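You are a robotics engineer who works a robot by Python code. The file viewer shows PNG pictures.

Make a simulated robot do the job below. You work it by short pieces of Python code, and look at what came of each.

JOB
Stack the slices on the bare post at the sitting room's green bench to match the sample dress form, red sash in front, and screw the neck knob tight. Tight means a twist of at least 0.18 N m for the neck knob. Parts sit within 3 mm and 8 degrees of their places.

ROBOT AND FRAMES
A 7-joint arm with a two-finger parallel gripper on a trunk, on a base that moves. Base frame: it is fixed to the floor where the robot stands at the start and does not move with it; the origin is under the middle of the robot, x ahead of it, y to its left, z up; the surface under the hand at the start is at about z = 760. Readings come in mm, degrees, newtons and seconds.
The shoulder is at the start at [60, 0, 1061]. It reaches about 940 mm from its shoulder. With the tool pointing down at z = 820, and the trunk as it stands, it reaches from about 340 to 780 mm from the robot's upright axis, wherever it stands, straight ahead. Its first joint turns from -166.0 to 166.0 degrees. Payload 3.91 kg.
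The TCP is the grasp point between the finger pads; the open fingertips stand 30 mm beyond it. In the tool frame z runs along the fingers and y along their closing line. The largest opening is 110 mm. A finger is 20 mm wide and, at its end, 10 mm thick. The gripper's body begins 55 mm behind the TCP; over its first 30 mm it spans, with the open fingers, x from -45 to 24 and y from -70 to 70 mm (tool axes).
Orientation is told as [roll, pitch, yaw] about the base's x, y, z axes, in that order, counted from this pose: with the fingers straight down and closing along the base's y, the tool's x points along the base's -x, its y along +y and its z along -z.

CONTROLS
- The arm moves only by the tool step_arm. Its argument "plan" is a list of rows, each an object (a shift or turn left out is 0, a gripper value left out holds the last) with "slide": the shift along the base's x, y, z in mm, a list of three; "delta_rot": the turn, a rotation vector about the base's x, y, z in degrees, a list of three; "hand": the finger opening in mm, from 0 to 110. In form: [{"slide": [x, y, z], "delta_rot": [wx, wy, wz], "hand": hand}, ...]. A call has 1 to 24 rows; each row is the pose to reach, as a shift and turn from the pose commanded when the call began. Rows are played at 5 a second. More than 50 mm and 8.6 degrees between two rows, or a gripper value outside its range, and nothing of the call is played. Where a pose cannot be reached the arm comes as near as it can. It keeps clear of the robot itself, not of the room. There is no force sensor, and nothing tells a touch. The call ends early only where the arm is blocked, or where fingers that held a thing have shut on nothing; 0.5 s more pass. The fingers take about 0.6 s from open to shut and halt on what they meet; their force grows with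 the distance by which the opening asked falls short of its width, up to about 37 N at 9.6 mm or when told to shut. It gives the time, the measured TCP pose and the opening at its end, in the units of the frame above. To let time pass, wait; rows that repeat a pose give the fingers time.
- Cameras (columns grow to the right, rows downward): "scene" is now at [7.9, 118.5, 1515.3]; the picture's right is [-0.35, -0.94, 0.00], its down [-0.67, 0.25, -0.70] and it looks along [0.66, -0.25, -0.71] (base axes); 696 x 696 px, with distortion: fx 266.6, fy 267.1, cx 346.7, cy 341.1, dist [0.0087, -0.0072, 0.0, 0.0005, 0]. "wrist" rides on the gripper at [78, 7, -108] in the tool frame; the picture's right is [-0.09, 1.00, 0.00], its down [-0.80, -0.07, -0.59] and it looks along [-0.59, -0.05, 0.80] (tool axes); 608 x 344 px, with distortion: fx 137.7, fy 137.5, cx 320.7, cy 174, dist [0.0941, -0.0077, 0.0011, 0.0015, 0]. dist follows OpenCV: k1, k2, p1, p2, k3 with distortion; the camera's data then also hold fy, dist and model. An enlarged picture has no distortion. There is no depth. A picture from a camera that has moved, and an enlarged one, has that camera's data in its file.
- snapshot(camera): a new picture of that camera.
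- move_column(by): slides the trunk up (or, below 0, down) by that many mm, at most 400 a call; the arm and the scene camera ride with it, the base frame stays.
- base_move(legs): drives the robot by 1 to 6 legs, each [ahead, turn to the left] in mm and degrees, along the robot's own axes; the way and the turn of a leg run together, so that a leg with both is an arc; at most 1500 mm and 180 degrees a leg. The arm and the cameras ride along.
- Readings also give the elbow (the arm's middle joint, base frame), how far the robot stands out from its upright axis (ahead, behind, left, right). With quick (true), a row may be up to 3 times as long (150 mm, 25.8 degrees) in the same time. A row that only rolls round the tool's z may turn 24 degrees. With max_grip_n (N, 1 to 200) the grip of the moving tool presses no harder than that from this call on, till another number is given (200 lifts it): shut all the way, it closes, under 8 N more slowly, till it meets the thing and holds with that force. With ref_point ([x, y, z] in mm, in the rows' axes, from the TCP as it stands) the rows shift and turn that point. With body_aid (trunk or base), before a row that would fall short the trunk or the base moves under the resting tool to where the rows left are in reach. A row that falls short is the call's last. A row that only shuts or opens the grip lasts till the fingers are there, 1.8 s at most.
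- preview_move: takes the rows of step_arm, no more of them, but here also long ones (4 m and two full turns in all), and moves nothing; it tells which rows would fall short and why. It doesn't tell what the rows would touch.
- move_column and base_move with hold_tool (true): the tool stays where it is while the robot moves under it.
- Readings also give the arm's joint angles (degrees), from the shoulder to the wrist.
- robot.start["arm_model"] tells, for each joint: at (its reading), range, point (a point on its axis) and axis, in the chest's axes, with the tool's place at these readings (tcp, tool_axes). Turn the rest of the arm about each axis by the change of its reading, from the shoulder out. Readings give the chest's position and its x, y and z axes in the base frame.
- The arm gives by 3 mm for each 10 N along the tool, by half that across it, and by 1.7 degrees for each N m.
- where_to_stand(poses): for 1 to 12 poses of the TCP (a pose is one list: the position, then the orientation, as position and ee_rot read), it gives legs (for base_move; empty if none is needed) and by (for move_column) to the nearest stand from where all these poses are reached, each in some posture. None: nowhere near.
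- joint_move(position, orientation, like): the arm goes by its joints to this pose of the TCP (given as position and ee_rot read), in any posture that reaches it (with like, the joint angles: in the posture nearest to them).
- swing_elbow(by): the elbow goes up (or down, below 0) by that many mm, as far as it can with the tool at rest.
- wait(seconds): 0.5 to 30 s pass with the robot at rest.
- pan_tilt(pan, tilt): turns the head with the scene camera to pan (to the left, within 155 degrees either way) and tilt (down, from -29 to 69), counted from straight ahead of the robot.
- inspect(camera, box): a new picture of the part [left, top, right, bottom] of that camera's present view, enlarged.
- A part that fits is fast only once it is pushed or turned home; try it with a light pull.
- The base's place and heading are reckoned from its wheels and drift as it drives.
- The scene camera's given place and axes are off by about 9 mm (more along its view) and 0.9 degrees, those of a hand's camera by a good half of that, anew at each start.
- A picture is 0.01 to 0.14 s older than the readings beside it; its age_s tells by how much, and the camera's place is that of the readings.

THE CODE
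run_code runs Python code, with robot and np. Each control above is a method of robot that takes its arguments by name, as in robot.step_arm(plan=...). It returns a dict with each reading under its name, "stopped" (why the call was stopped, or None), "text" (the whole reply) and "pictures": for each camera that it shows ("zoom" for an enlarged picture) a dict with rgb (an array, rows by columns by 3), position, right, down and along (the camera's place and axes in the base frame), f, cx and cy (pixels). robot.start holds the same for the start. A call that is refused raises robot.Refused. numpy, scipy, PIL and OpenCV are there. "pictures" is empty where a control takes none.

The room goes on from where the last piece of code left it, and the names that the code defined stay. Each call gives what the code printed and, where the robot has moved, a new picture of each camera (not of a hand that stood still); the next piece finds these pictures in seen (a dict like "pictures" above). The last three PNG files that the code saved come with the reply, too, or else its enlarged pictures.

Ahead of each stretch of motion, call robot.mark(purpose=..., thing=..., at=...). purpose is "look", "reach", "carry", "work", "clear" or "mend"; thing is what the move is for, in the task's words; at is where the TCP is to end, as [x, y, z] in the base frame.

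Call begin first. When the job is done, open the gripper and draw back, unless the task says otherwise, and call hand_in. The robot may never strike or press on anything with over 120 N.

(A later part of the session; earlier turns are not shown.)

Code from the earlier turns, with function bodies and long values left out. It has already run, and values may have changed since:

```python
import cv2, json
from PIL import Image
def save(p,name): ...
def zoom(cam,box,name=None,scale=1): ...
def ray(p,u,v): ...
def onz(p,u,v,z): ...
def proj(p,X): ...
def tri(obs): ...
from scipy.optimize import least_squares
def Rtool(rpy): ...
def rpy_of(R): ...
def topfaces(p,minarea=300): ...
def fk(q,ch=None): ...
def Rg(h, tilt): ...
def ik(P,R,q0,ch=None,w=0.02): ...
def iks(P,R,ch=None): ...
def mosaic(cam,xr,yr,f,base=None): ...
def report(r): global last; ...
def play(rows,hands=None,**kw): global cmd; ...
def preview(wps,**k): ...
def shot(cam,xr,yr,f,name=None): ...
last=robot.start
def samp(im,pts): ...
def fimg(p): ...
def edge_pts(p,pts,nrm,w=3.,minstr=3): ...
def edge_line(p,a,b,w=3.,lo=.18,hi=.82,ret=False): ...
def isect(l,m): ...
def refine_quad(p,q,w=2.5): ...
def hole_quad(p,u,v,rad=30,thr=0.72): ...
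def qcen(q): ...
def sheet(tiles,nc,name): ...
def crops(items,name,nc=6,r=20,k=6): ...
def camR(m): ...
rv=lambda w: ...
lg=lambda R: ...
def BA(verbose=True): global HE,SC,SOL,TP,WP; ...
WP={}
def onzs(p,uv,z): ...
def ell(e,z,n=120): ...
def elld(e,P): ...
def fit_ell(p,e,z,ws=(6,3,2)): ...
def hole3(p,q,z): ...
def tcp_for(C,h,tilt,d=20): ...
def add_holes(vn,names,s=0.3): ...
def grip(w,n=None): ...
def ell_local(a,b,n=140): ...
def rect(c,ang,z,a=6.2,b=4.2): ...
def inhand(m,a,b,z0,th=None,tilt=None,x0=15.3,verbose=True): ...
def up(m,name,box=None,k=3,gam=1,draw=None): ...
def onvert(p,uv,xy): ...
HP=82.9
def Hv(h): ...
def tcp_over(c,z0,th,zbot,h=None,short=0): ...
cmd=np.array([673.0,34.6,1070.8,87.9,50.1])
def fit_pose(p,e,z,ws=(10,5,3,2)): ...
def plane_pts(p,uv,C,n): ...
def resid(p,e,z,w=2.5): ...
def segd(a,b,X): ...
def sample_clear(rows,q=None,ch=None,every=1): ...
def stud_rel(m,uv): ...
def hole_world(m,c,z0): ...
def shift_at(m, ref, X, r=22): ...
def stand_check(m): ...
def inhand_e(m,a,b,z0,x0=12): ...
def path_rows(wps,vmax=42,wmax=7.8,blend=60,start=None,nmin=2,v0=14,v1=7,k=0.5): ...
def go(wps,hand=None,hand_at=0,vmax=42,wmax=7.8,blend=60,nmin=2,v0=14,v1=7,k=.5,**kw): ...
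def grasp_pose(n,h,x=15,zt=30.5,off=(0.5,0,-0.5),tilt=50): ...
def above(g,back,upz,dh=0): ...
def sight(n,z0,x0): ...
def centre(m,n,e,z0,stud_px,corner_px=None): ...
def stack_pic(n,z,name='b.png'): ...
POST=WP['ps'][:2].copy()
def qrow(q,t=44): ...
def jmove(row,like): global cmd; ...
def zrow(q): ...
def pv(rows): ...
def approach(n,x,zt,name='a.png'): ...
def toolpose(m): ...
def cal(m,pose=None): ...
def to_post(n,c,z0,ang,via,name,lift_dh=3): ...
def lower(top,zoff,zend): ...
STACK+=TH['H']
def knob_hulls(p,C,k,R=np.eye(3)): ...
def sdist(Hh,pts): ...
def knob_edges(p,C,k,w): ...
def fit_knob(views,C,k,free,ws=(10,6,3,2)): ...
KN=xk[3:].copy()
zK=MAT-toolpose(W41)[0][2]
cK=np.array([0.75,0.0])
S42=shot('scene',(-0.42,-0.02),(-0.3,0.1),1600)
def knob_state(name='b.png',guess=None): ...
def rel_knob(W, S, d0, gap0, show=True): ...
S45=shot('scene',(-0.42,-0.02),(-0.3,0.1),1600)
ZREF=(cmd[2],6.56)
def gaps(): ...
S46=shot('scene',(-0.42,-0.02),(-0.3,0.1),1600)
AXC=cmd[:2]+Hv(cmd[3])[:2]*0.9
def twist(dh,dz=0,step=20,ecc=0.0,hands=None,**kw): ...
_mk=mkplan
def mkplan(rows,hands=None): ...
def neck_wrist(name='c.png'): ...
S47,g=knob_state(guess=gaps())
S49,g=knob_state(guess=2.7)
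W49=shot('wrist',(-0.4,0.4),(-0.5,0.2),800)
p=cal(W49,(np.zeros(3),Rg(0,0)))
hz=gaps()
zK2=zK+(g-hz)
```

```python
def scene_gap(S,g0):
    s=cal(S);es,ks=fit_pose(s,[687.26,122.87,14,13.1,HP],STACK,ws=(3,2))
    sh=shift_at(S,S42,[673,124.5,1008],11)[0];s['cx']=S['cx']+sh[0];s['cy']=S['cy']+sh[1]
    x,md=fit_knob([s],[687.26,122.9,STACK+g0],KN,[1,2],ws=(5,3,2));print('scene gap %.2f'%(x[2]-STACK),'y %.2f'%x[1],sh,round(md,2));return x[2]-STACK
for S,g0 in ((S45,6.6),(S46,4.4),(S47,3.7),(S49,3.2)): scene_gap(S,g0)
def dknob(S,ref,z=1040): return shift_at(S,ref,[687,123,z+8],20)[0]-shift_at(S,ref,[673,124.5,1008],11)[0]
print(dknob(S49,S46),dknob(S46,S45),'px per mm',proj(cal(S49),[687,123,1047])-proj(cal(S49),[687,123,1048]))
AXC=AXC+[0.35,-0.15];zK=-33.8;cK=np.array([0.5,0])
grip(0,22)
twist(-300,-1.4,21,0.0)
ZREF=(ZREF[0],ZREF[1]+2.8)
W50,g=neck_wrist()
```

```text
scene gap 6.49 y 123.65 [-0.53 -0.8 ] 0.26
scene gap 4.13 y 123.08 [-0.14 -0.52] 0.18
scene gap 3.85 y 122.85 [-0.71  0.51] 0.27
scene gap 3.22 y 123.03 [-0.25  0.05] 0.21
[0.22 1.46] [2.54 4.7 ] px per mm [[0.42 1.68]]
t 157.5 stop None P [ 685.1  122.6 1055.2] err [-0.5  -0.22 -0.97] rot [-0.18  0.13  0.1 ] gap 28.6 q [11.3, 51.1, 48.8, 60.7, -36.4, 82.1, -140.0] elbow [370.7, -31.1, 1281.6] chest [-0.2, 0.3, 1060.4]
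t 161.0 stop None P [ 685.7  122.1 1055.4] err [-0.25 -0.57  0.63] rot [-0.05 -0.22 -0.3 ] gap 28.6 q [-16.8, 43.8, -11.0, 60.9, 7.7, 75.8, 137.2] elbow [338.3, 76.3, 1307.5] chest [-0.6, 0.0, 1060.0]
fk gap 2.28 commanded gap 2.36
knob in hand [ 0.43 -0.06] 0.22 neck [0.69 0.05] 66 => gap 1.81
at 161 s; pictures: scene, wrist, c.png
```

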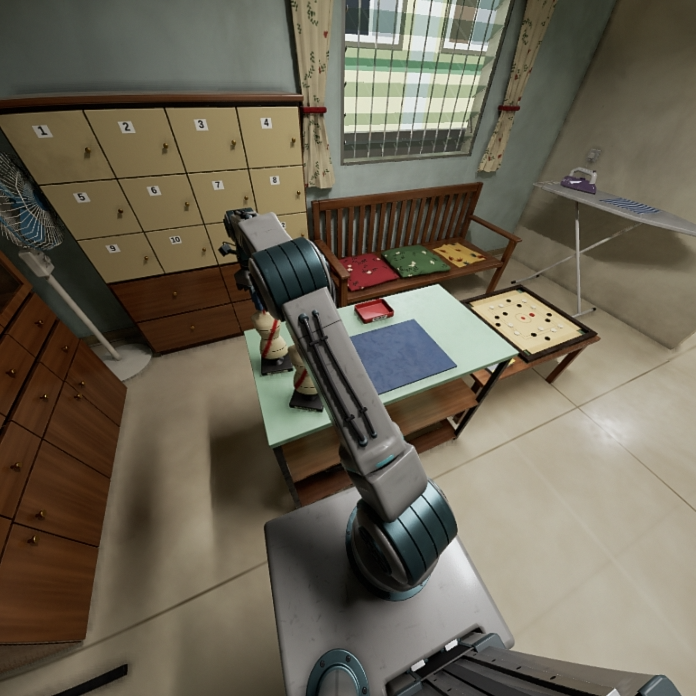

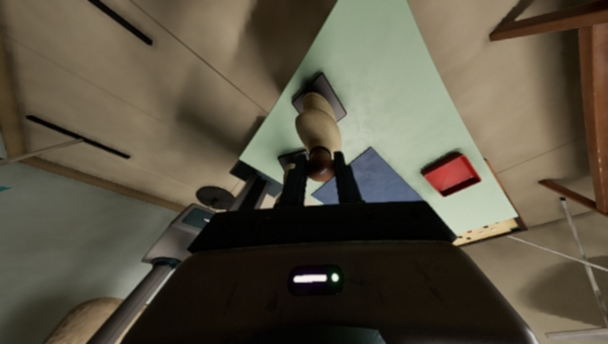

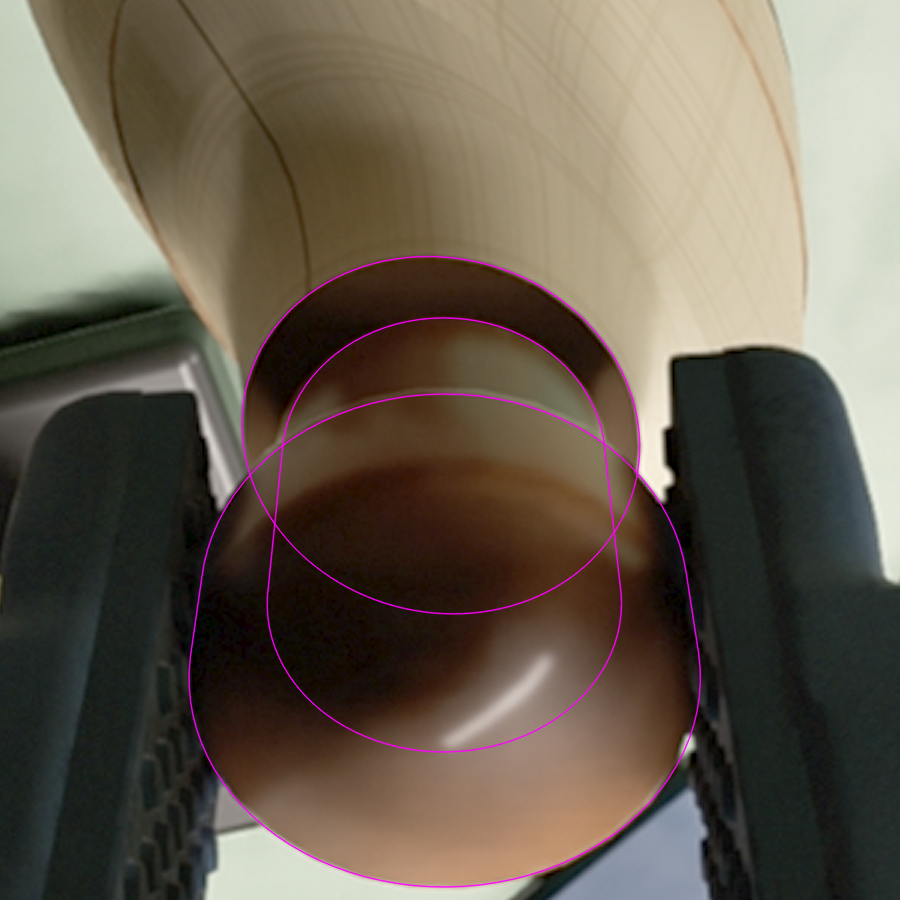

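```python
def bg(): return shot('wrist',(-1.3,1.3),(-1.05,0.1),450)
def cam_rot(A,B):
    # small rotation and shift of the hand between two background pictures, in base axes
    ga,gb=[cv2.createCLAHE(2,(4,4)).apply(cv2.GaussianBlur(cv2.cvtColor(m['rgb'],cv2.COLOR_RGB2GRAY),(0,0),1)) for m in (A,B)]
    mask=np.full(ga.shape,255,np.uint8);cx,cy=int(A['cx']),int(A['cy']);mask[cy-300:,cx-150:cx+150]=0;mask[:15]=0;mask[-15:]=0
    p0=cv2.goodFeaturesToTrack(ga,150,0.03,12,mask=mask,blockSize=7)
    p1,st,er=cv2.calcOpticalFlowPyrLK(ga,gb,p0,None,winSize=(25,25),maxLevel=2,criteria=(3,50,1e-3));ok=st[:,0]>0;p0=p0[ok,0];p1=p1[ok,0]
    p=cal(A);X=onzs(p,p0,765);on=(X[:,0]>380)&(X[:,0]<925)&(X[:,1]<230)&(X[:,1]>-780);X[~on]=onzs(p,p0[~on],100)
    C=toolpose(A)[0]+[0,0,-12]
    def f(x):
        Rm=rv(x[:3]);q=dict(p);q.update(position=C+Rm@(p['position']-C)+x[3:],right=Rm@p['right'],down=Rm@p['down'],along=Rm@p['along'])
        return np.r_[(proj(q,X)-p1).ravel(),x[3:]*.05]
    s=least_squares(f,np.zeros(6),loss='cauchy',f_scale=.2);print('turn',s.x[:3].round(3).tolist(),'shift',s.x[3:],len(p0),'pts, median',np.median(np.abs(s.fun)).round(2));return s.x
def release_measure():
    A=bg();grip(44);B=bg();return cam_rot(A,B),A,B
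x,A_,B_=release_measure();save(A_,'a.png')
twist(310,0,23.9,0.0)
S51,g=knob_state(guess=2.3);scene_gap(S51,2.3);print(dknob(S51,S49))
```

```text
t 161.6 stop None P [ 686.8  123.8 1054.5] err [ 0.85  1.13 -0.27] rot [ 0.01 -0.14  0.1 ] gap 44.5 q [-16.8, 43.8, -10.9, 60.8, 7.6, 75.9, 136.9] elbow [342.4, 79.3, 1304.7] chest [-0.5, 0.3, 1060.0]
turn [-0.014, 0.024, 0.249] shift [ 0.23  1.89 -0.19] 33 pts, median 0.17
t 164.6 stop None P [ 686.8  123.8 1054.4] err [ 0.85  1.13 -0.37] rot [-0.2 -0.   0.6] gap 44.5 q [11.6, 51.7, 50.1, 60.4, -37.6, 82.6, -149.7] elbow [371.0, -35.8, 1275.4] chest [-0.6, 0.4, 1060.0]
knob gap 2.75 (y 122.99, fit 0.21); commanded gap 2.36; fk gap 2.55; shift [-0.28 -0.08] label (array([-0.52, -0.04], dtype=float32), 0.997) sash (array([-1.35,  0.14], dtype=float32), 0.947)
scene gap 2.30 y 122.69 [-1.09 -0.7 ] 0.22
[0.82 1.71]
at 165 s; pictures: scene, wrist, a.png, b.png
```

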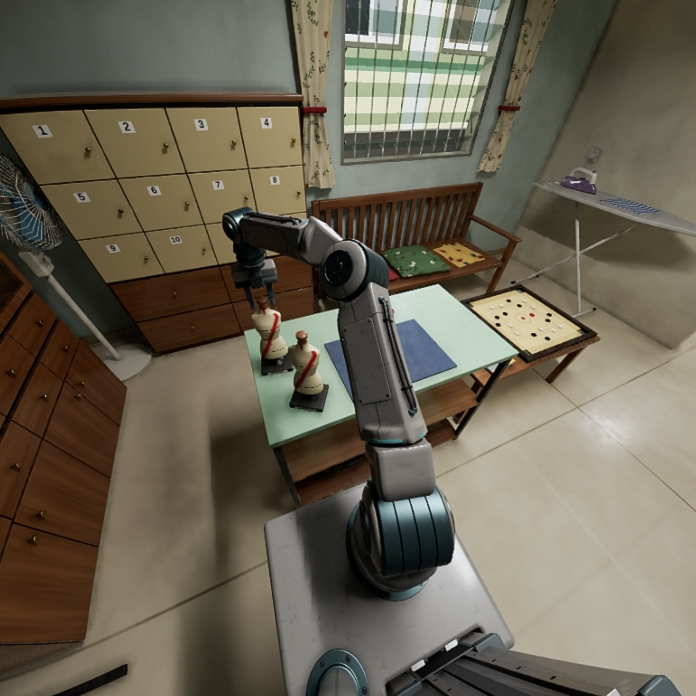

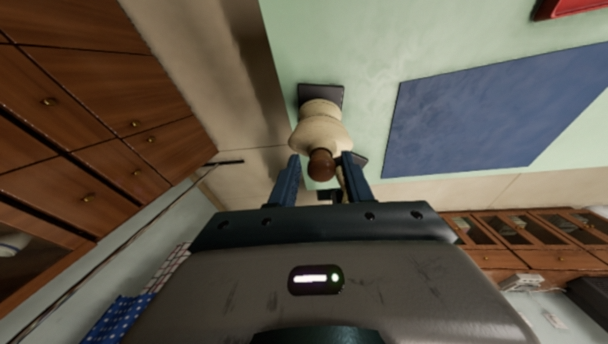

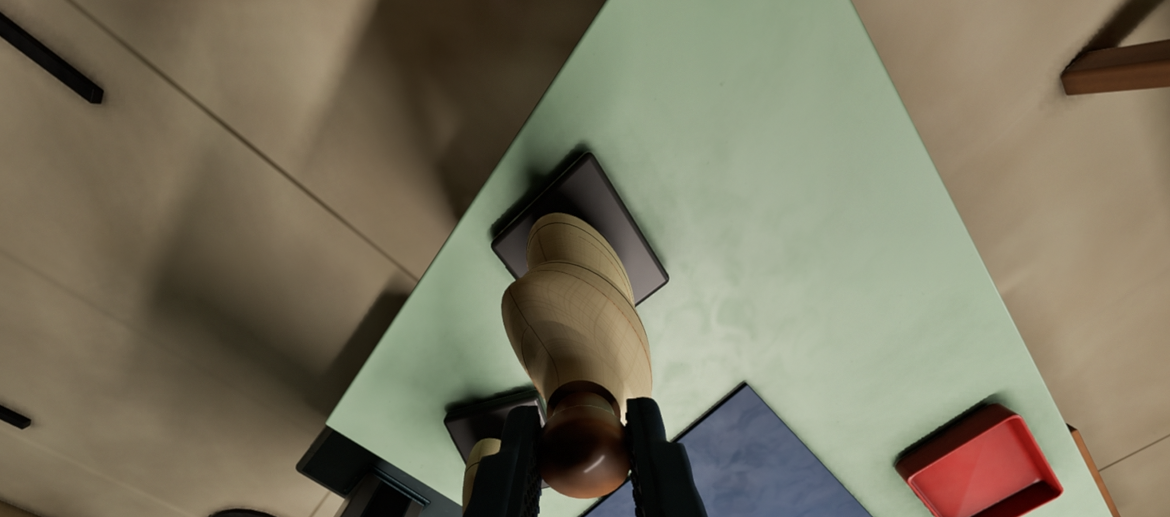

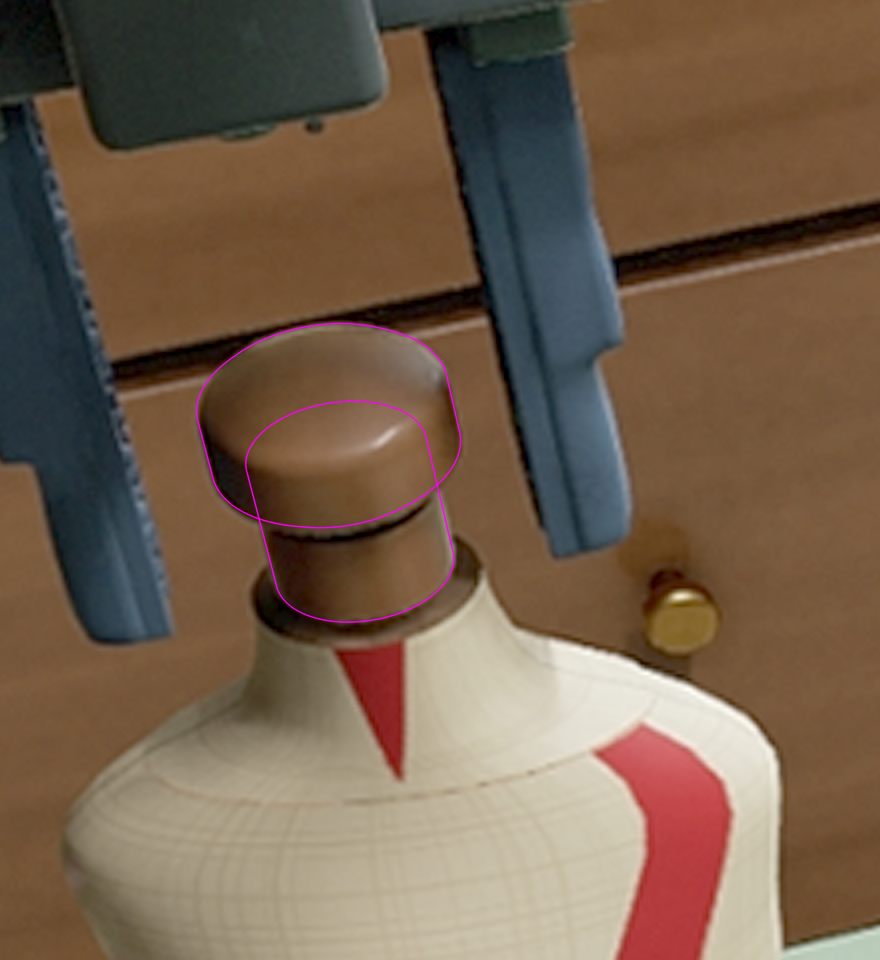

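```python
def free_knob(gap):
    W=shot('wrist',(-0.4,0.4),(-0.5,0.2),800);p=cal(W,(np.zeros(3),Rg(0,0)));z=1020.2+gap-toolpose(W)[0][2]
    x,md=fit_knob([p],[0,0,z],KN,[0,1],ws=(10,6,3,2));d=Hv(cmd[3])*x[0]+Hv(cmd[3]+90)*x[1];print('knob from tool axis',d[:2],'z',round(z,2),round(md,2));return d[:2],z
d,zK=free_knob(2.4)
AXC=AXC+[0,-0.7]
grip(0,22)
twist(-320,-0.9,23,0.0)
x,A_,B_=release_measure()
twist(320,0,23.9,0.0)
S52,g=knob_state(guess=1.5);scene_gap(S52,1.5);print(dknob(S52,S51));d,zK=free_knob(1.5)
```

```text
knob from tool axis [ 0.22 -0.89] z -33.04 0.41
t 165.5 stop None P [ 685.4  122.9 1054.7] err [-0.55  0.23 -0.07] rot [-0.3  0.   0. ] gap 28.3 q [11.6, 51.6, 50.0, 60.6, -37.5, 82.4, -149.4] elbow [372.1, -34.7, 1277.1] chest [-0.2, 0.3, 1060.0]
t 169.4 stop None P [ 685.9  122.9 1053.9] err [-0.05  0.93  0.03] rot [-0.1  -0.35  0.2 ] gap 28.3 q [-18.0, 43.9, -13.6, 61.2, 9.6, 75.5, 145.5] elbow [335.5, 81.2, 1309.6] chest [-0.2, 0.8, 1060.3]
t 170.9 stop None P [ 685.5  122.7 1054. ] err [-0.45  0.73  0.13] rot [-0.1  -0.35  0.2 ] gap 44.2 q [-18.1, 43.9, -13.6, 61.3, 9.6, 75.5, 145.5] elbow [335.6, 81.2, 1311.1] chest [-0.4, 0.5, 1060.3]
turn [0.016, 0.013, -0.007] shift [-0.4  -0.23  0.01] 38 pts, median 0.09
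t 174.1 stop None P [ 686.1  122.2 1054. ] err [0.15 0.23 0.13] rot [-0.2 -0.   0.2] gap 44.2 q [12.3, 52.0, 51.1, 60.9, -38.4, 82.4, -149.1] elbow [373.4, -37.8, 1276.9] chest [-0.8, 0.6, 1061.3]
knob gap 1.39 (y 123.15, fit 0.26); commanded gap 1.46; fk gap 0.48; shift [0.08 1.49] label (array([-0.25,  1.57], dtype=float32), 0.998) sash (array([-1.26,  1.83], dtype=float32), 0.982)
scene gap 1.13 y 122.71 [-0.94  1.24] 0.27
[0.77 1.91]
knob from tool axis [1.71 0.53] z -32.16 0.43
at 174 s; pictures: scene, wrist, b.png
```

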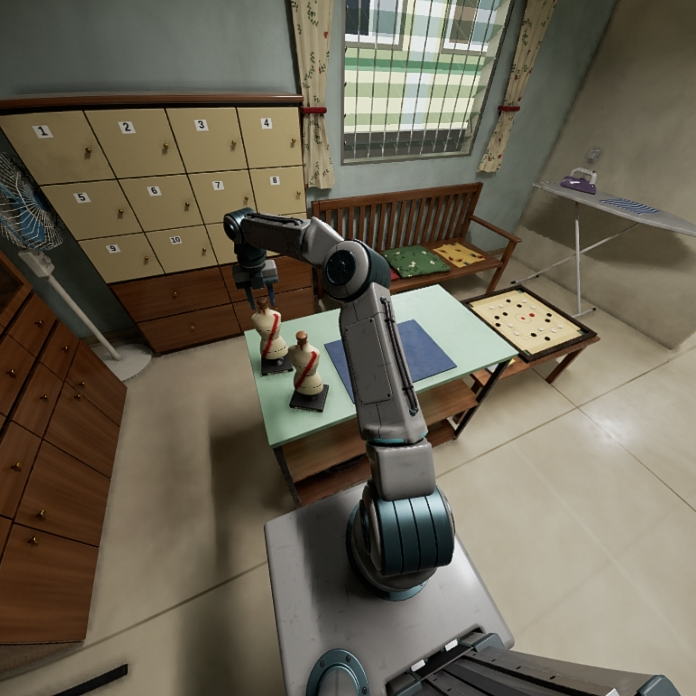

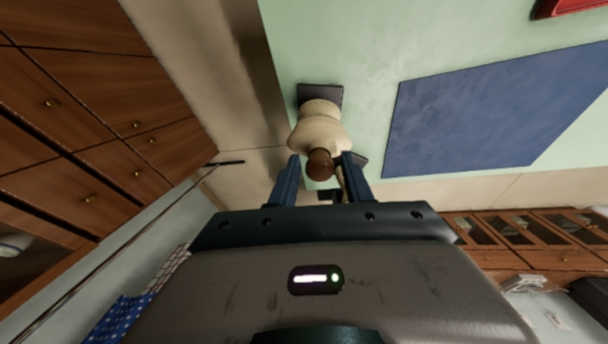

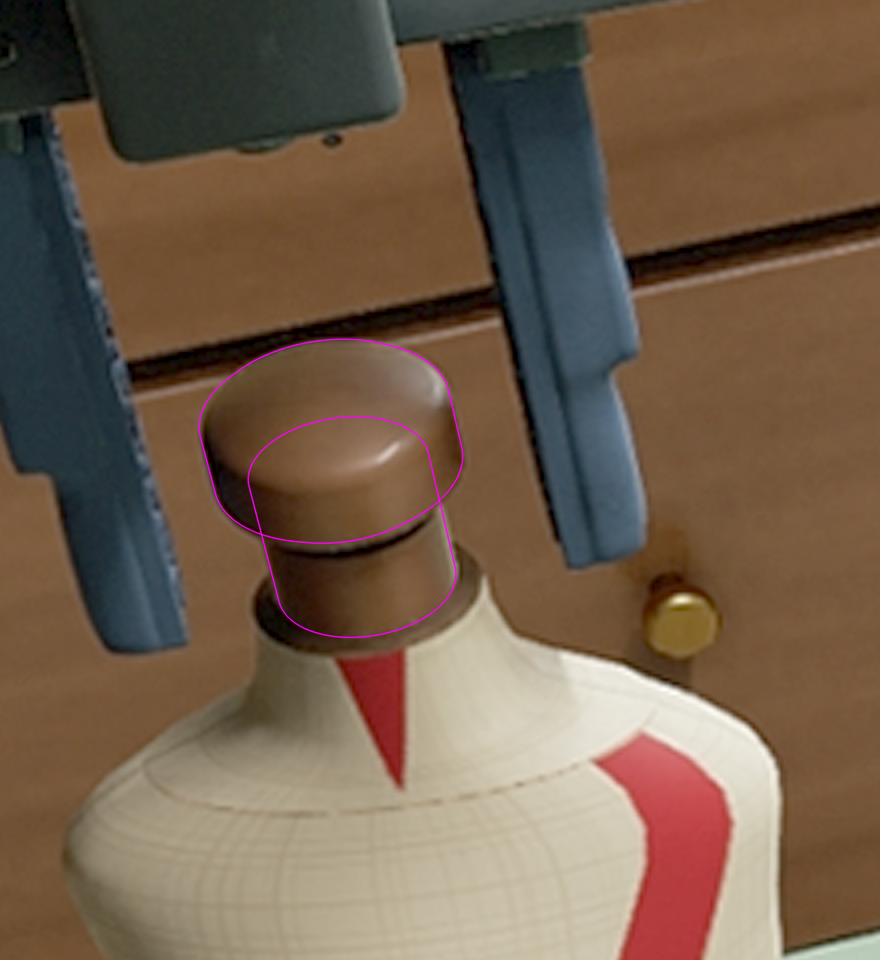

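```python
def line_ang(p,segs,z):
    out=[]
    for a,b in segs:
        try:
            pts=np.linspace([*a,z],[*b,z],60);dep=(pts-p['position'])@p['along'];uv=proj(p,pts);H_,W_=p['rgb'].shape[:2]
            ok=(dep>50)&(uv[:,0]>12)&(uv[:,0]<W_-12)&(uv[:,1]>12)&(uv[:,1]<H_-12);uv=uv[ok]
            if len(uv)<12: continue
            d=uv[-1]-uv[0];d/=np.linalg.norm(d);e,ok=edge_pts(p,uv,np.tile([-d[1],d[0]],(len(uv),1)),7,6);X=onzs(p,e[ok],z)[:,:2]
            best=None
            for i in range(0,len(X)):
                for j in range(i+6,len(X),2):
                    u=(X[j]-X[i])/np.linalg.norm(X[j]-X[i]);inl=np.abs((X-X[i])@[-u[1],u[0]])<.3
                    if best is None or inl.sum()>best.sum(): best=inl
            Y=X[best];u=np.linalg.svd(Y-Y.mean(0))[2][0];a0=np.degrees(np.arctan2(b[1]-a[1],b[0]-a[0]))
            if best.sum()>=14: out.append((round(float((np.degrees(np.arctan2(u[1],u[0]))-a0+90)%180-90),2),int(best.sum())))
        except Exception as ex: pass
    return out
def yaw_state(m):
    P,R=toolpose(m);er=lg(R@Rg(m['cmd'][3],0).T);p=cal(m,(P,rv([er[0],er[1],0])@Rg(m['cmd'][3],0)))
    t=line_ang(p,[(WP['t2'][:2],WP['t1'][:2])],759)+line_ang(p,[(WP['m2'][:2],WP['m1'][:2]),(WP['m1'][:2],WP['m4'][:2])],766.6)
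    c=rect(POST,HP,0,55,48)[:,:2];b=line_ang(p,[(c[i],c[(i+1)%4]) for i in range(4)],777)
    print('h',m['cmd'][3],'hand lag by readings %.2f'%er[2],'table edges',t,'stand edges',b)
yaw_state(A_);yaw_state(B_)
AXC=AXC+[0.4,0.1]
grip(0,16)
twist(-200,-0.7,22,0.0)
m=bg();yaw_state(m);S53,g=knob_state(guess=0.7);scene_gap(S53,0.7);stand_check(shot('scene',(-0.42,-0.02),(-0.2,0.2),1600));save(m,'a.png')
```

```text
h 40.0 hand lag by readings 0.28 table edges [(-0.34, 38), (-0.13, 25), (-0.35, 48)] stand edges [(-0.16, 56), (0.08, 23), (-2.94, 15)]
h 40.0 hand lag by readings 0.30 table edges [(-0.34, 39), (-0.08, 30), (-0.35, 48)] stand edges [(-0.44, 22), (-0.14, 55), (0.19, 23), (-2.82, 14)]
t 175.8 stop None P [ 685.9  123.4 1054.8] err [-0.05  1.43  0.93] rot [-0.3  0.1  0.3] gap 28.4 q [12.2, 52.0, 51.1, 60.9, -38.3, 82.5, -149.2] elbow [373.4, -37.8, 1276.9] chest [-0.7, 0.8, 1061.3]
t 178.3 stop None P [ 686.9  122.1 1052.9] err [ 0.55  0.03 -0.27] rot [-0.04 -0.41 -0.3 ] gap 28.4 q [-5.3, 43.8, 11.3, 61.1, -8.1, 75.5, 35.9] elbow [346.7, 34.4, 1308.9] chest [1.3, 0.4, 1058.9]
h 160.0 hand lag by readings -0.34 table edges [(0.01, 39), (0.28, 52), (0.16, 46)] stand edges [(0.07, 30), (0.14, 35)]
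knob gap 1.25 (y 122.92, fit 0.32); commanded gap 0.76; fk gap 1.32; shift [-0.34 -0.49] label (array([-0.23, -0.28], dtype=float32), 0.993) sash (array([-1.03, -0.85], dtype=float32), 1.0)
scene gap 0.64 y 122.82 [-0.77 -1.47] 0.34
[('stud', (array([ 2.13, -9.4 ], dtype=float32), 0.361)), ('label', (array([-0.26, -1.09], dtype=float32), 0.983)), ('corner', (array([-0.41, -1.24], dtype=float32), 0.999)), ('sample', (array([ 0.46, -1.07], dtype=float32), 0.991))]
at 178 s; pictures: scene, wrist, b.png, a.png
```

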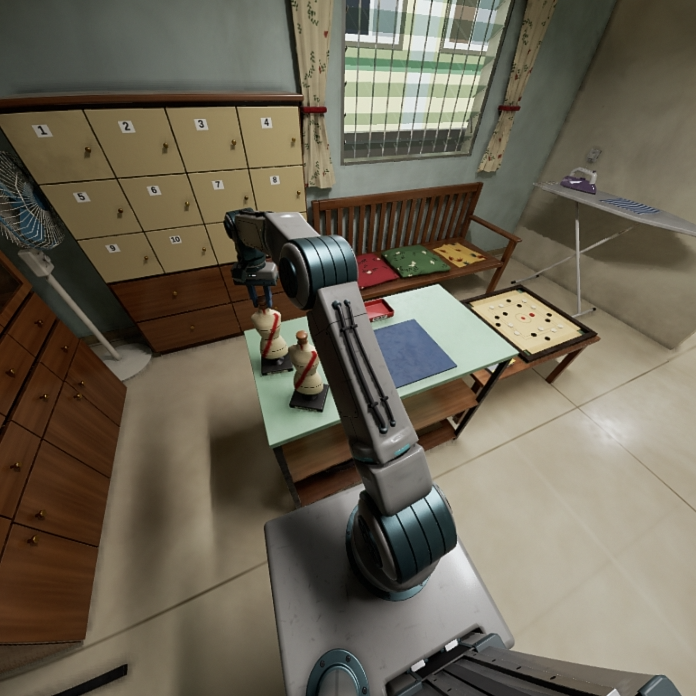

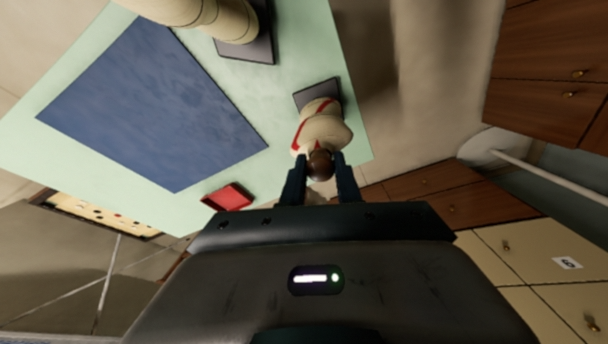

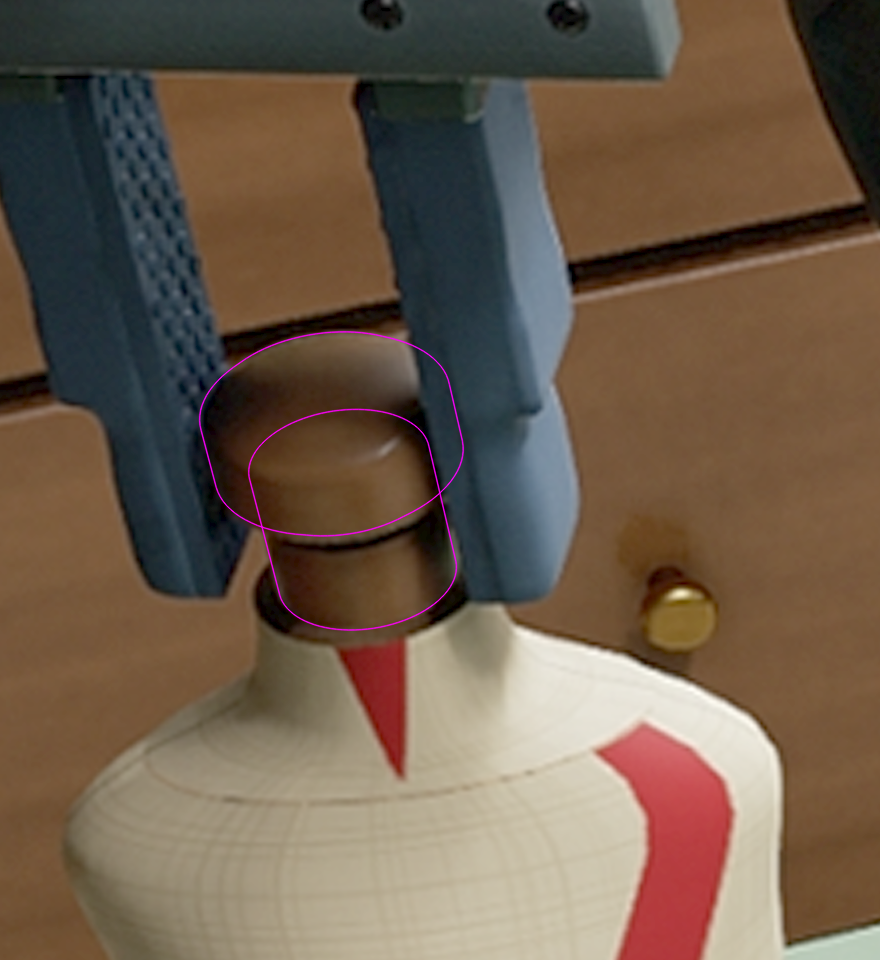

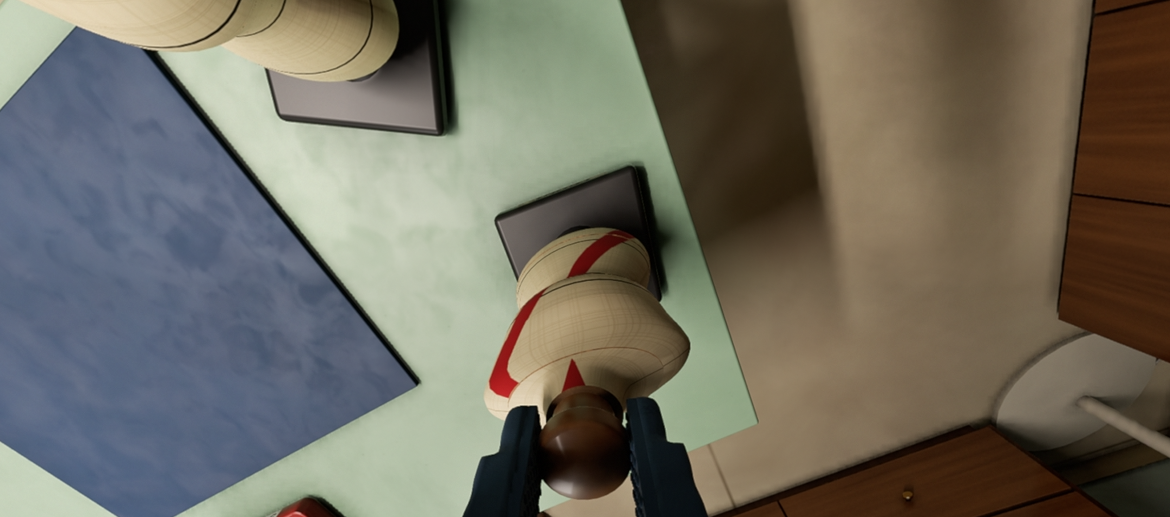

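```python
twist(-120,-0.4,18,0.0)
m=bg();yaw_state(m);cam_rot(B_,m);save(m,'a.png')
```

```text
t 180.1 stop None P [ 685.1  122.9 1053.4] err [-1.25  0.83  0.63] rot [-0.01 -0.14  0.1 ] gap 28.4 q [-17.4, 44.0, -12.5, 61.1, 9.0, 75.5, 146.1] elbow [340.9, 79.0, 1308.9] chest [-0.4, -0.7, 1061.5]
h 40.0 hand lag by readings 0.05 table edges [(-0.12, 39), (0.1, 24), (-0.14, 47)] stand edges [(-0.16, 20), (0.02, 55), (0.22, 22), (-3.29, 14)]
turn [0.049, 0.13, -0.205] shift [ 0.1  -0.06 -0.46] 38 pts, median 0.12
at 180 s; pictures: scene, wrist, a.png
```

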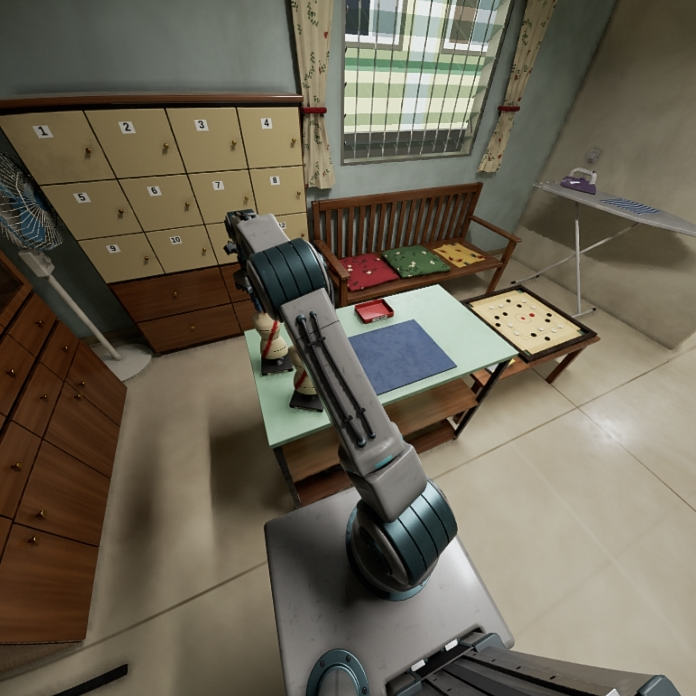

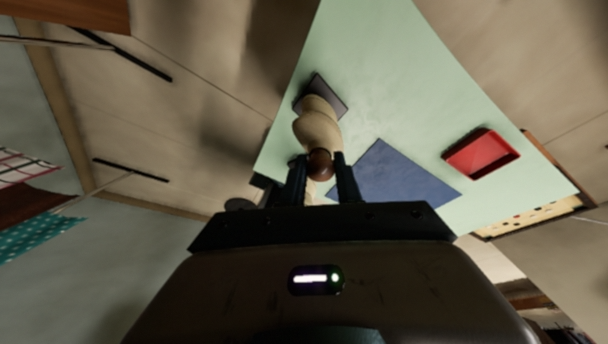

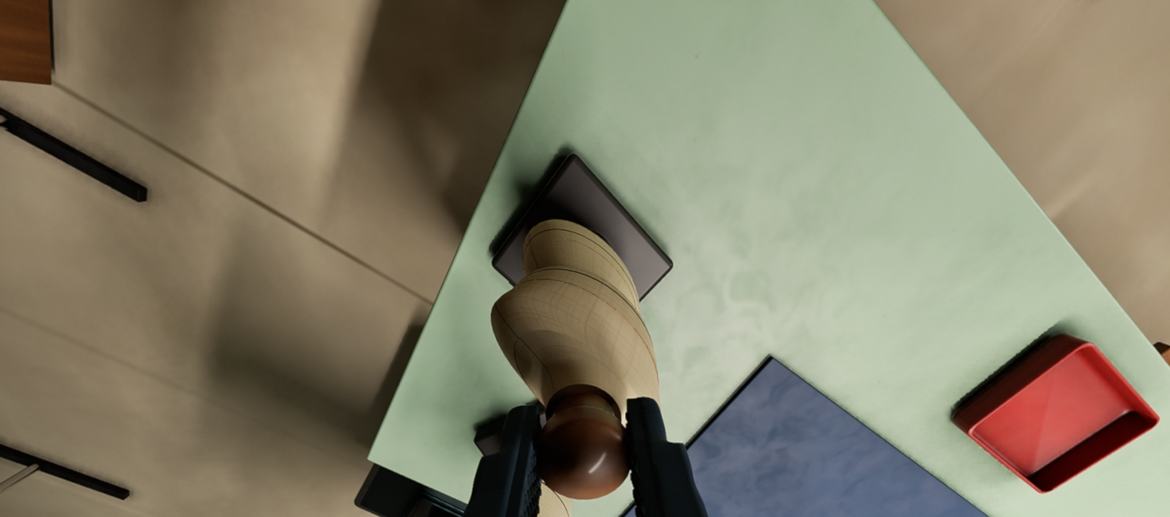

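```python
x,A_,B_=release_measure()
twist(300,0,23.9,0.0)
S54,g=knob_state(guess=0.3);scene_gap(S54,0.3);print(dknob(S54,S52));d,zK=free_knob(0.3)
def knob_tex(n=6):
    acc=0
    for i in range(n):
        z=zoom('wrist',[290,140,350,190]);acc=acc+z['rgb'].astype(np.float32)
    z=dict(z);z['avg']=acc/n;return z
def tex_show(z):
    g=np.log(z['avg'][...,0]+4);hp=cv2.GaussianBlur(g,(0,0),1.2)-cv2.GaussianBlur(g,(0,0),7);return np.clip(128+hp*2500,0,255).astype(np.uint8)
T0=knob_tex();print(T0['rgb'].shape,np.abs(T0['avg']-T0['rgb']).mean())
Image.fromarray(cv2.resize(np.hstack([(255*(T0['avg']/255)**.6).astype(np.uint8),np.dstack([tex_show(T0)]*3)]),None,fx=1.8,fy=1.8)).save('a.png')
```

```text
t 181.3 stop None P [ 687.2  122.4 1052. ] err [ 0.85  0.33 -0.77] rot [-0.01 -0.14  0.1 ] gap 43.3 q [-17.4, 44.1, -12.5, 61.2, 9.0, 75.4, 146.2] elbow [337.8, 78.3, 1310.2] chest [-0.1, -0.7, 1061.5]
turn [-0.004, -0.025, -0.112] shift [ 0.54  0.   -0.77] 39 pts, median 0.18
t 184.5 stop None P [ 687.   121.8 1053.2] err [ 0.65 -0.27  0.43] rot [0.03 0.09 0.2 ] gap 43.3 q [10.9, 50.8, 47.1, 60.7, -35.0, 81.3, -130.8] elbow [370.7, -31.7, 1282.0] chest [-0.2, -0.9, 1061.5]
knob gap 0.58 (y 123.16, fit 0.27); commanded gap 0.36; fk gap 0.40; shift [0.16 1.13] label (array([-0.08,  1.16], dtype=float32), 0.995) sash (array([-1.09,  1.18], dtype=float32), 0.996)
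scene gap 0.43 y 122.78 [-0.69  1.05] 0.27
[0.65 0.64]
knob from tool axis [0.27 1.3 ] z -33.12 0.35
(346, 608, 3) 0.9241359
at 184 s; pictures: scene, wrist, b.png
```

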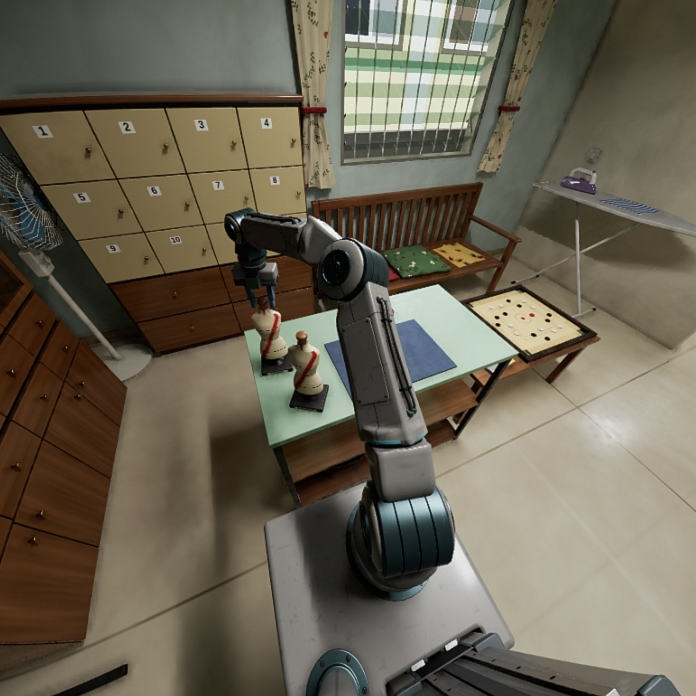

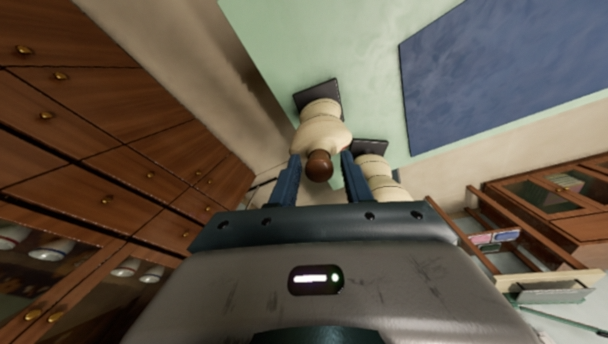

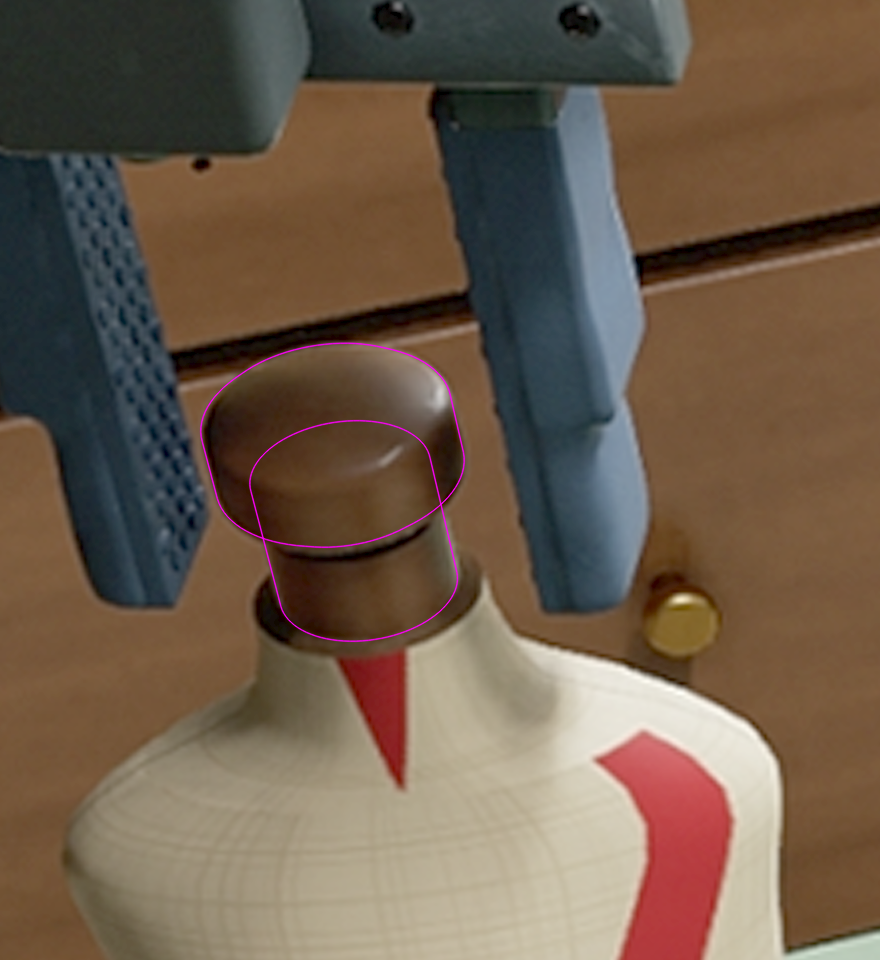

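View /workdir/runs/start0/a.png

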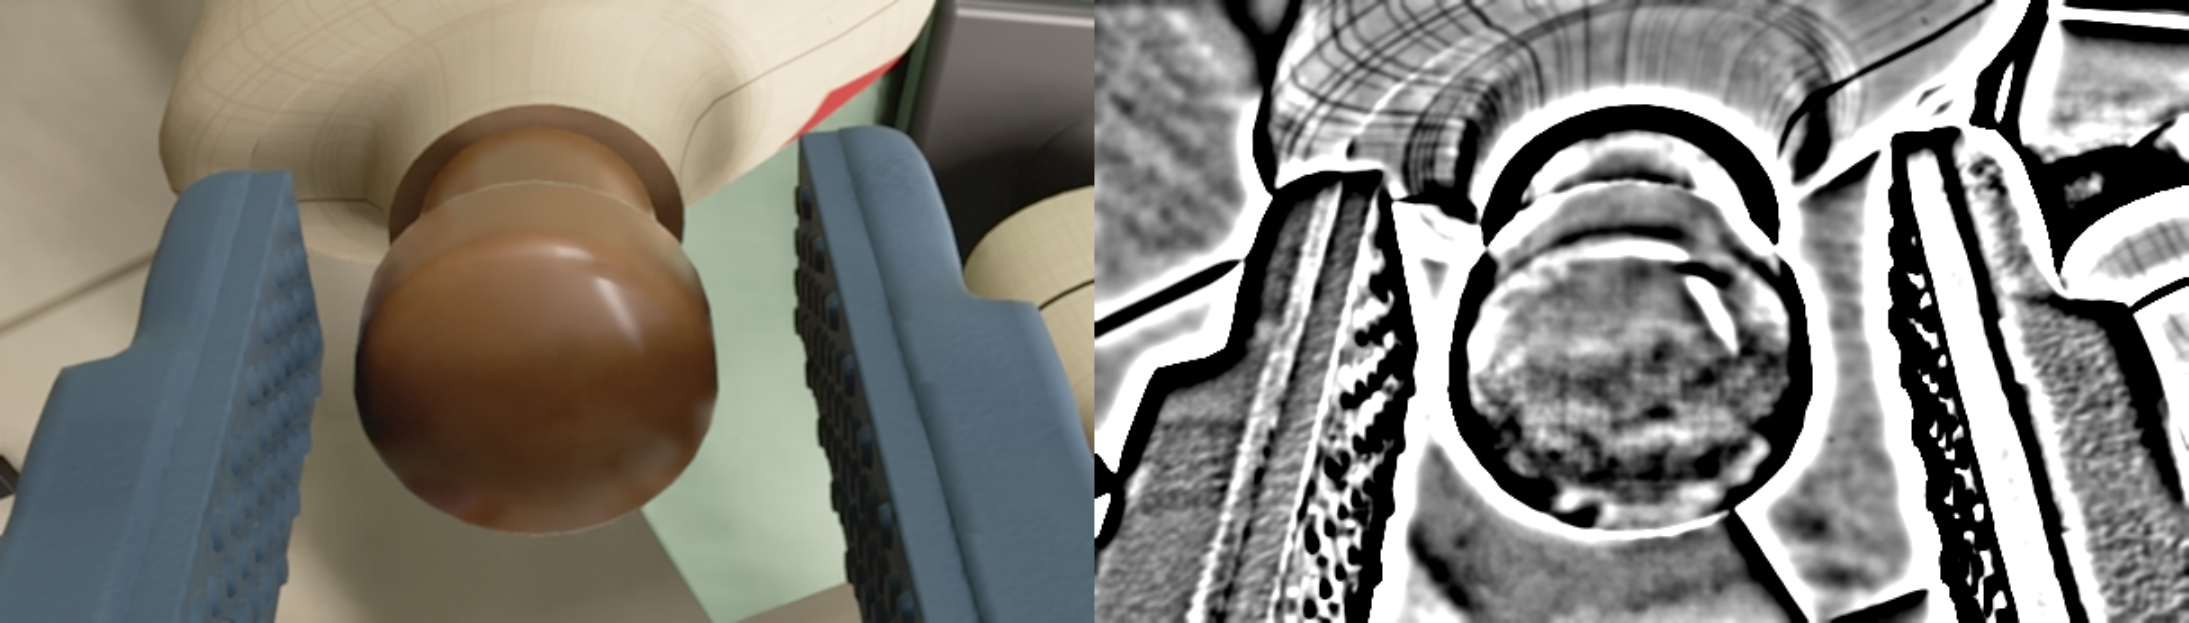

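```python
AXC=AXC+[-0.1,0.3]
grip(0,16)
twist(-140,-0.5,20,0.0)
m=bg();yaw_state(m);S55,g=knob_state(guess=0.2);scene_gap(S55,0.2)
T1=knob_tex()
```

```text
t 185.7 stop None P [ 686.8  122.8 1054.2] err [0.45 0.73 1.43] rot [-0.09  0.03  0.4 ] gap 28.9 q [10.7, 50.9, 47.0, 60.5, -35.0, 81.5, -131.0] elbow [370.4, -29.2, 1281.3] chest [0.0, -0.5, 1061.5]
t 187.6 stop None P [ 686.3  123.4 1053.9] err [0.05 1.03 1.63] rot [-0.07  0.19 -0.3 ] gap 28.9 q [-1.4, 45.1, 19.4, 60.4, -13.9, 76.7, -1.0] elbow [354.3, 21.9, 1304.2] chest [-0.8, -0.9, 1061.5]
h 200.0 hand lag by readings -0.32 table edges [(0.44, 24), (0.4, 19), (0.25, 32)] stand edges [(1.37, 26), (0.3, 57), (0.24, 39)]
knob gap 0.39 (y 123.09, fit 0.26); commanded gap -0.14; fk gap -0.33; shift [-0.07  1.39] label (array([-0.52,  1.33], dtype=float32), 0.994) sash (array([-1.32,  1.74], dtype=float32), 0.959)
scene gap 0.24 y 122.56 [-1.23  1.35] 0.25
at 188 s; pictures: scene, wrist, b.png
```

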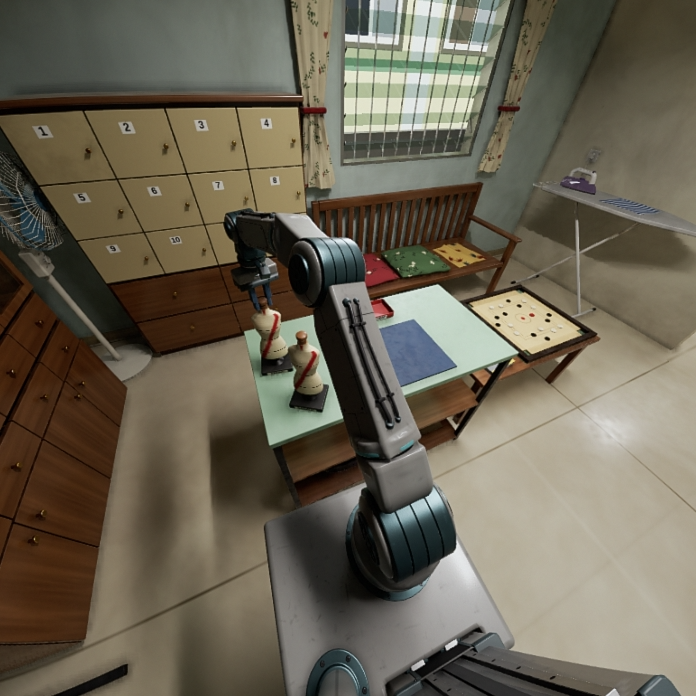

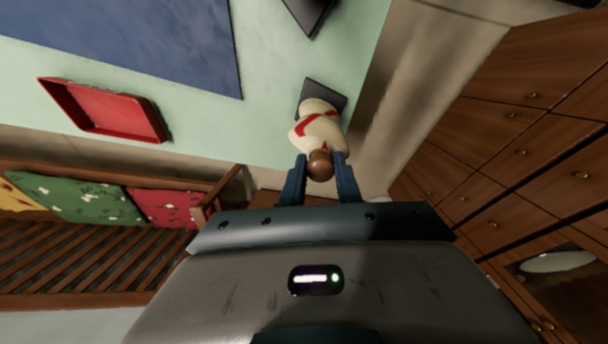

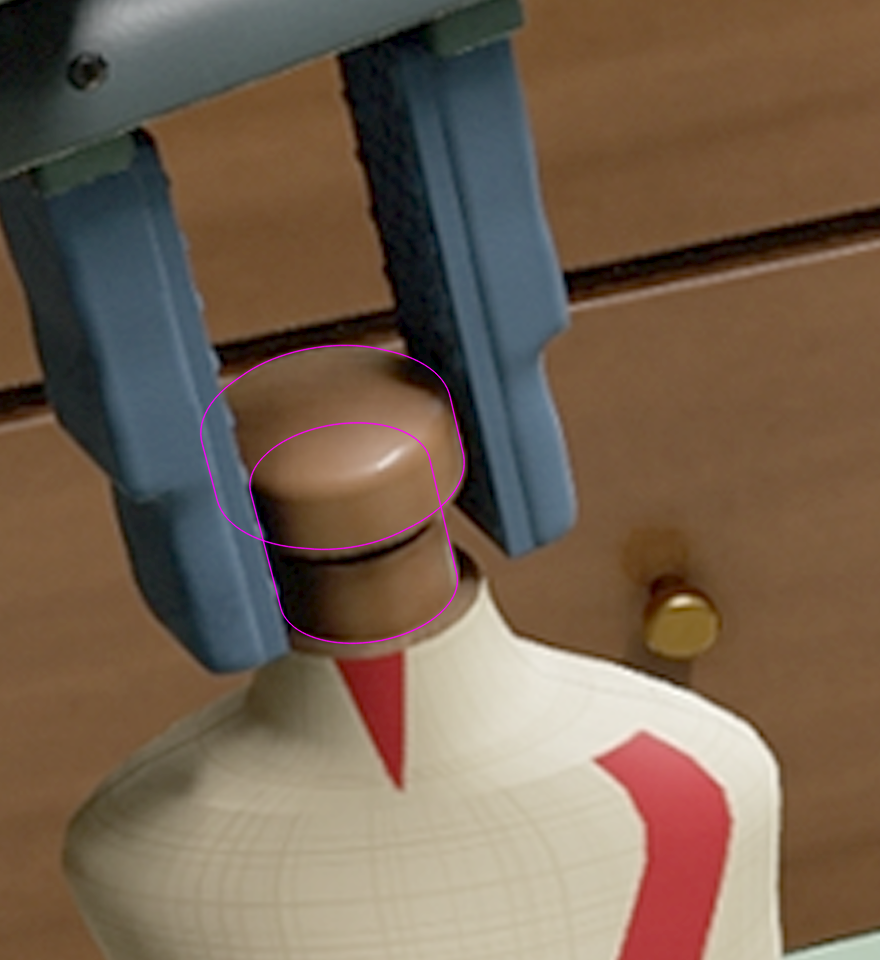

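```python
def poly_phase(T,N=None):
    m=dict(T);m['rgb']=np.clip(T['avg'],0,255).astype(np.uint8);m['fl']=cv2.GaussianBlur(T['avg'],(0,0),.6);m['cam']='wrist'
    p=cal(m,(np.zeros(3),Rg(0,0)));x,md=fit_knob([p],[0.5,0,zK],KN,[0,1],ws=(10,6,3,2))
    a=np.radians(np.arange(125,235.1,.5));z=zK+26.6;X=np.c_[x[0]+14.6*np.cos(a),x[1]+14.6*np.sin(a),np.full(len(a),z)];uv=proj(p,X)
    t=np.gradient(uv,axis=0);nr=np.c_[-t[:,1],t[:,0]]/np.linalg.norm(t,axis=1)[:,None];e,ok=edge_pts(p,uv,nr,4);Y=onzs(p,e[ok],z)[:,:2]-x[:2]
    th=np.arctan2(-Y[:,1],-Y[:,0]);r=np.linalg.norm(Y,axis=1);r=r-np.polyval(np.polyfit(th,r,4),th);r=np.clip(r,-.15,.15)
    F={n:(r*np.exp(-1j*n*th)).mean()*2 for n in range(14,50,2)};n=N or max(F,key=lambda n:abs(F[n]))
    ph=(-np.degrees(np.angle(F[n]))/n)%(360/n);print('facets',n,'amp %.3f'%abs(F[n]),'phase %.1f'%ph);return ph
poly_phase(T0);poly_phase(T1)
def yaw_state(m):
    P,R=toolpose(m);er=lg(R@Rg(m['cmd'][3],0).T);p=cal(m,(P,rv([er[0],er[1],0])@Rg(m['cmd'][3],0)))
    t=line_ang(p,[(WP['t2'][:2],WP['t1'][:2])],759)+line_ang(p,[(WP['m2'][:2],WP['m1'][:2]),(WP['m1'][:2],WP['m4'][:2])],766.6)
    c=rect(POST,HP,0,55,48)[:,:2];b=line_ang(p,[(c[i],c[(i+1)%4]) for i in range(4)],777)
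    lag=-np.median([a for a,n in t]);bb=max(b,key=lambda k:k[1]) if b else (99,0)
    print('h',m['cmd'][3],'lag: readings %.2f, picture %.2f'%(er[2],lag),'stand turned %.2f'%(bb[0]+lag),t,b);return lag,bb[0]+lag,bb[1]
TT=[]
for i in range(3):
    twist(-52,-0.1,13,0.0)
    m=bg();lag,sy,n=yaw_state(m);TT.append(knob_tex(4));poly_phase(TT[-1])
    if lag>0.5 or abs(sy)>1 or n<22: break
save(m,'a.png')
```

```text
facets 28 amp 0.031 phase 9.0
facets 28 amp 0.035 phase 8.8
t 188.7 stop None P [ 686.3  123.9 1053.8] err [0.05 1.53 1.63] rot [ 0.05  0.08 -0.  ] gap 28.9 q [-5.8, 44.0, 10.6, 60.8, -7.6, 75.8, 47.3] elbow [348.3, 38.3, 1308.0] chest [0.0, -0.7, 1060.6]
h 148.0 lag: readings 0.04, picture 0.14 stand turned 0.79 [(-0.21, 38), (-0.07, 26)] [(0.05, 23), (-0.05, 25), (0.65, 39)]
facets 28 amp 0.037 phase 8.8
t 190.1 stop None P [ 686.1  124.5 1053.3] err [-0.15  2.13  1.23] rot [ 0.01 -0.1   0.4 ] gap 28.9 q [-11.4, 43.6, -0.6, 61.0, 0.6, 75.2, 94.6] elbow [343.4, 57.4, 1311.6] chest [0.3, -0.2, 1060.6]
h 96.0 lag: readings 0.31, picture 0.18 stand turned 0.23 [(-0.27, 49), (-0.09, 27)] [(-0.28, 45), (-0.15, 37), (0.05, 46)]
facets 28 amp 0.032 phase 8.6
t 191.2 stop None P [ 685.7  122.5 1052.9] err [-0.55  0.13  0.93] rot [ 0.07 -0.07  0.3 ] gap 28.9 q [-17.1, 44.1, -11.8, 61.0, 8.6, 75.6, 142.1] elbow [339.3, 76.0, 1309.0] chest [0.2, -0.3, 1060.6]
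h 44.0 lag: readings 0.28, picture 0.35 stand turned 0.15 [(-0.33, 39), (-0.38, 39)] [(-0.32, 31), (-0.2, 56), (-0.02, 21), (-2.51, 17)]
facets 28 amp 0.039 phase 8.1
at 191 s; pictures: scene, wrist, a.png
```

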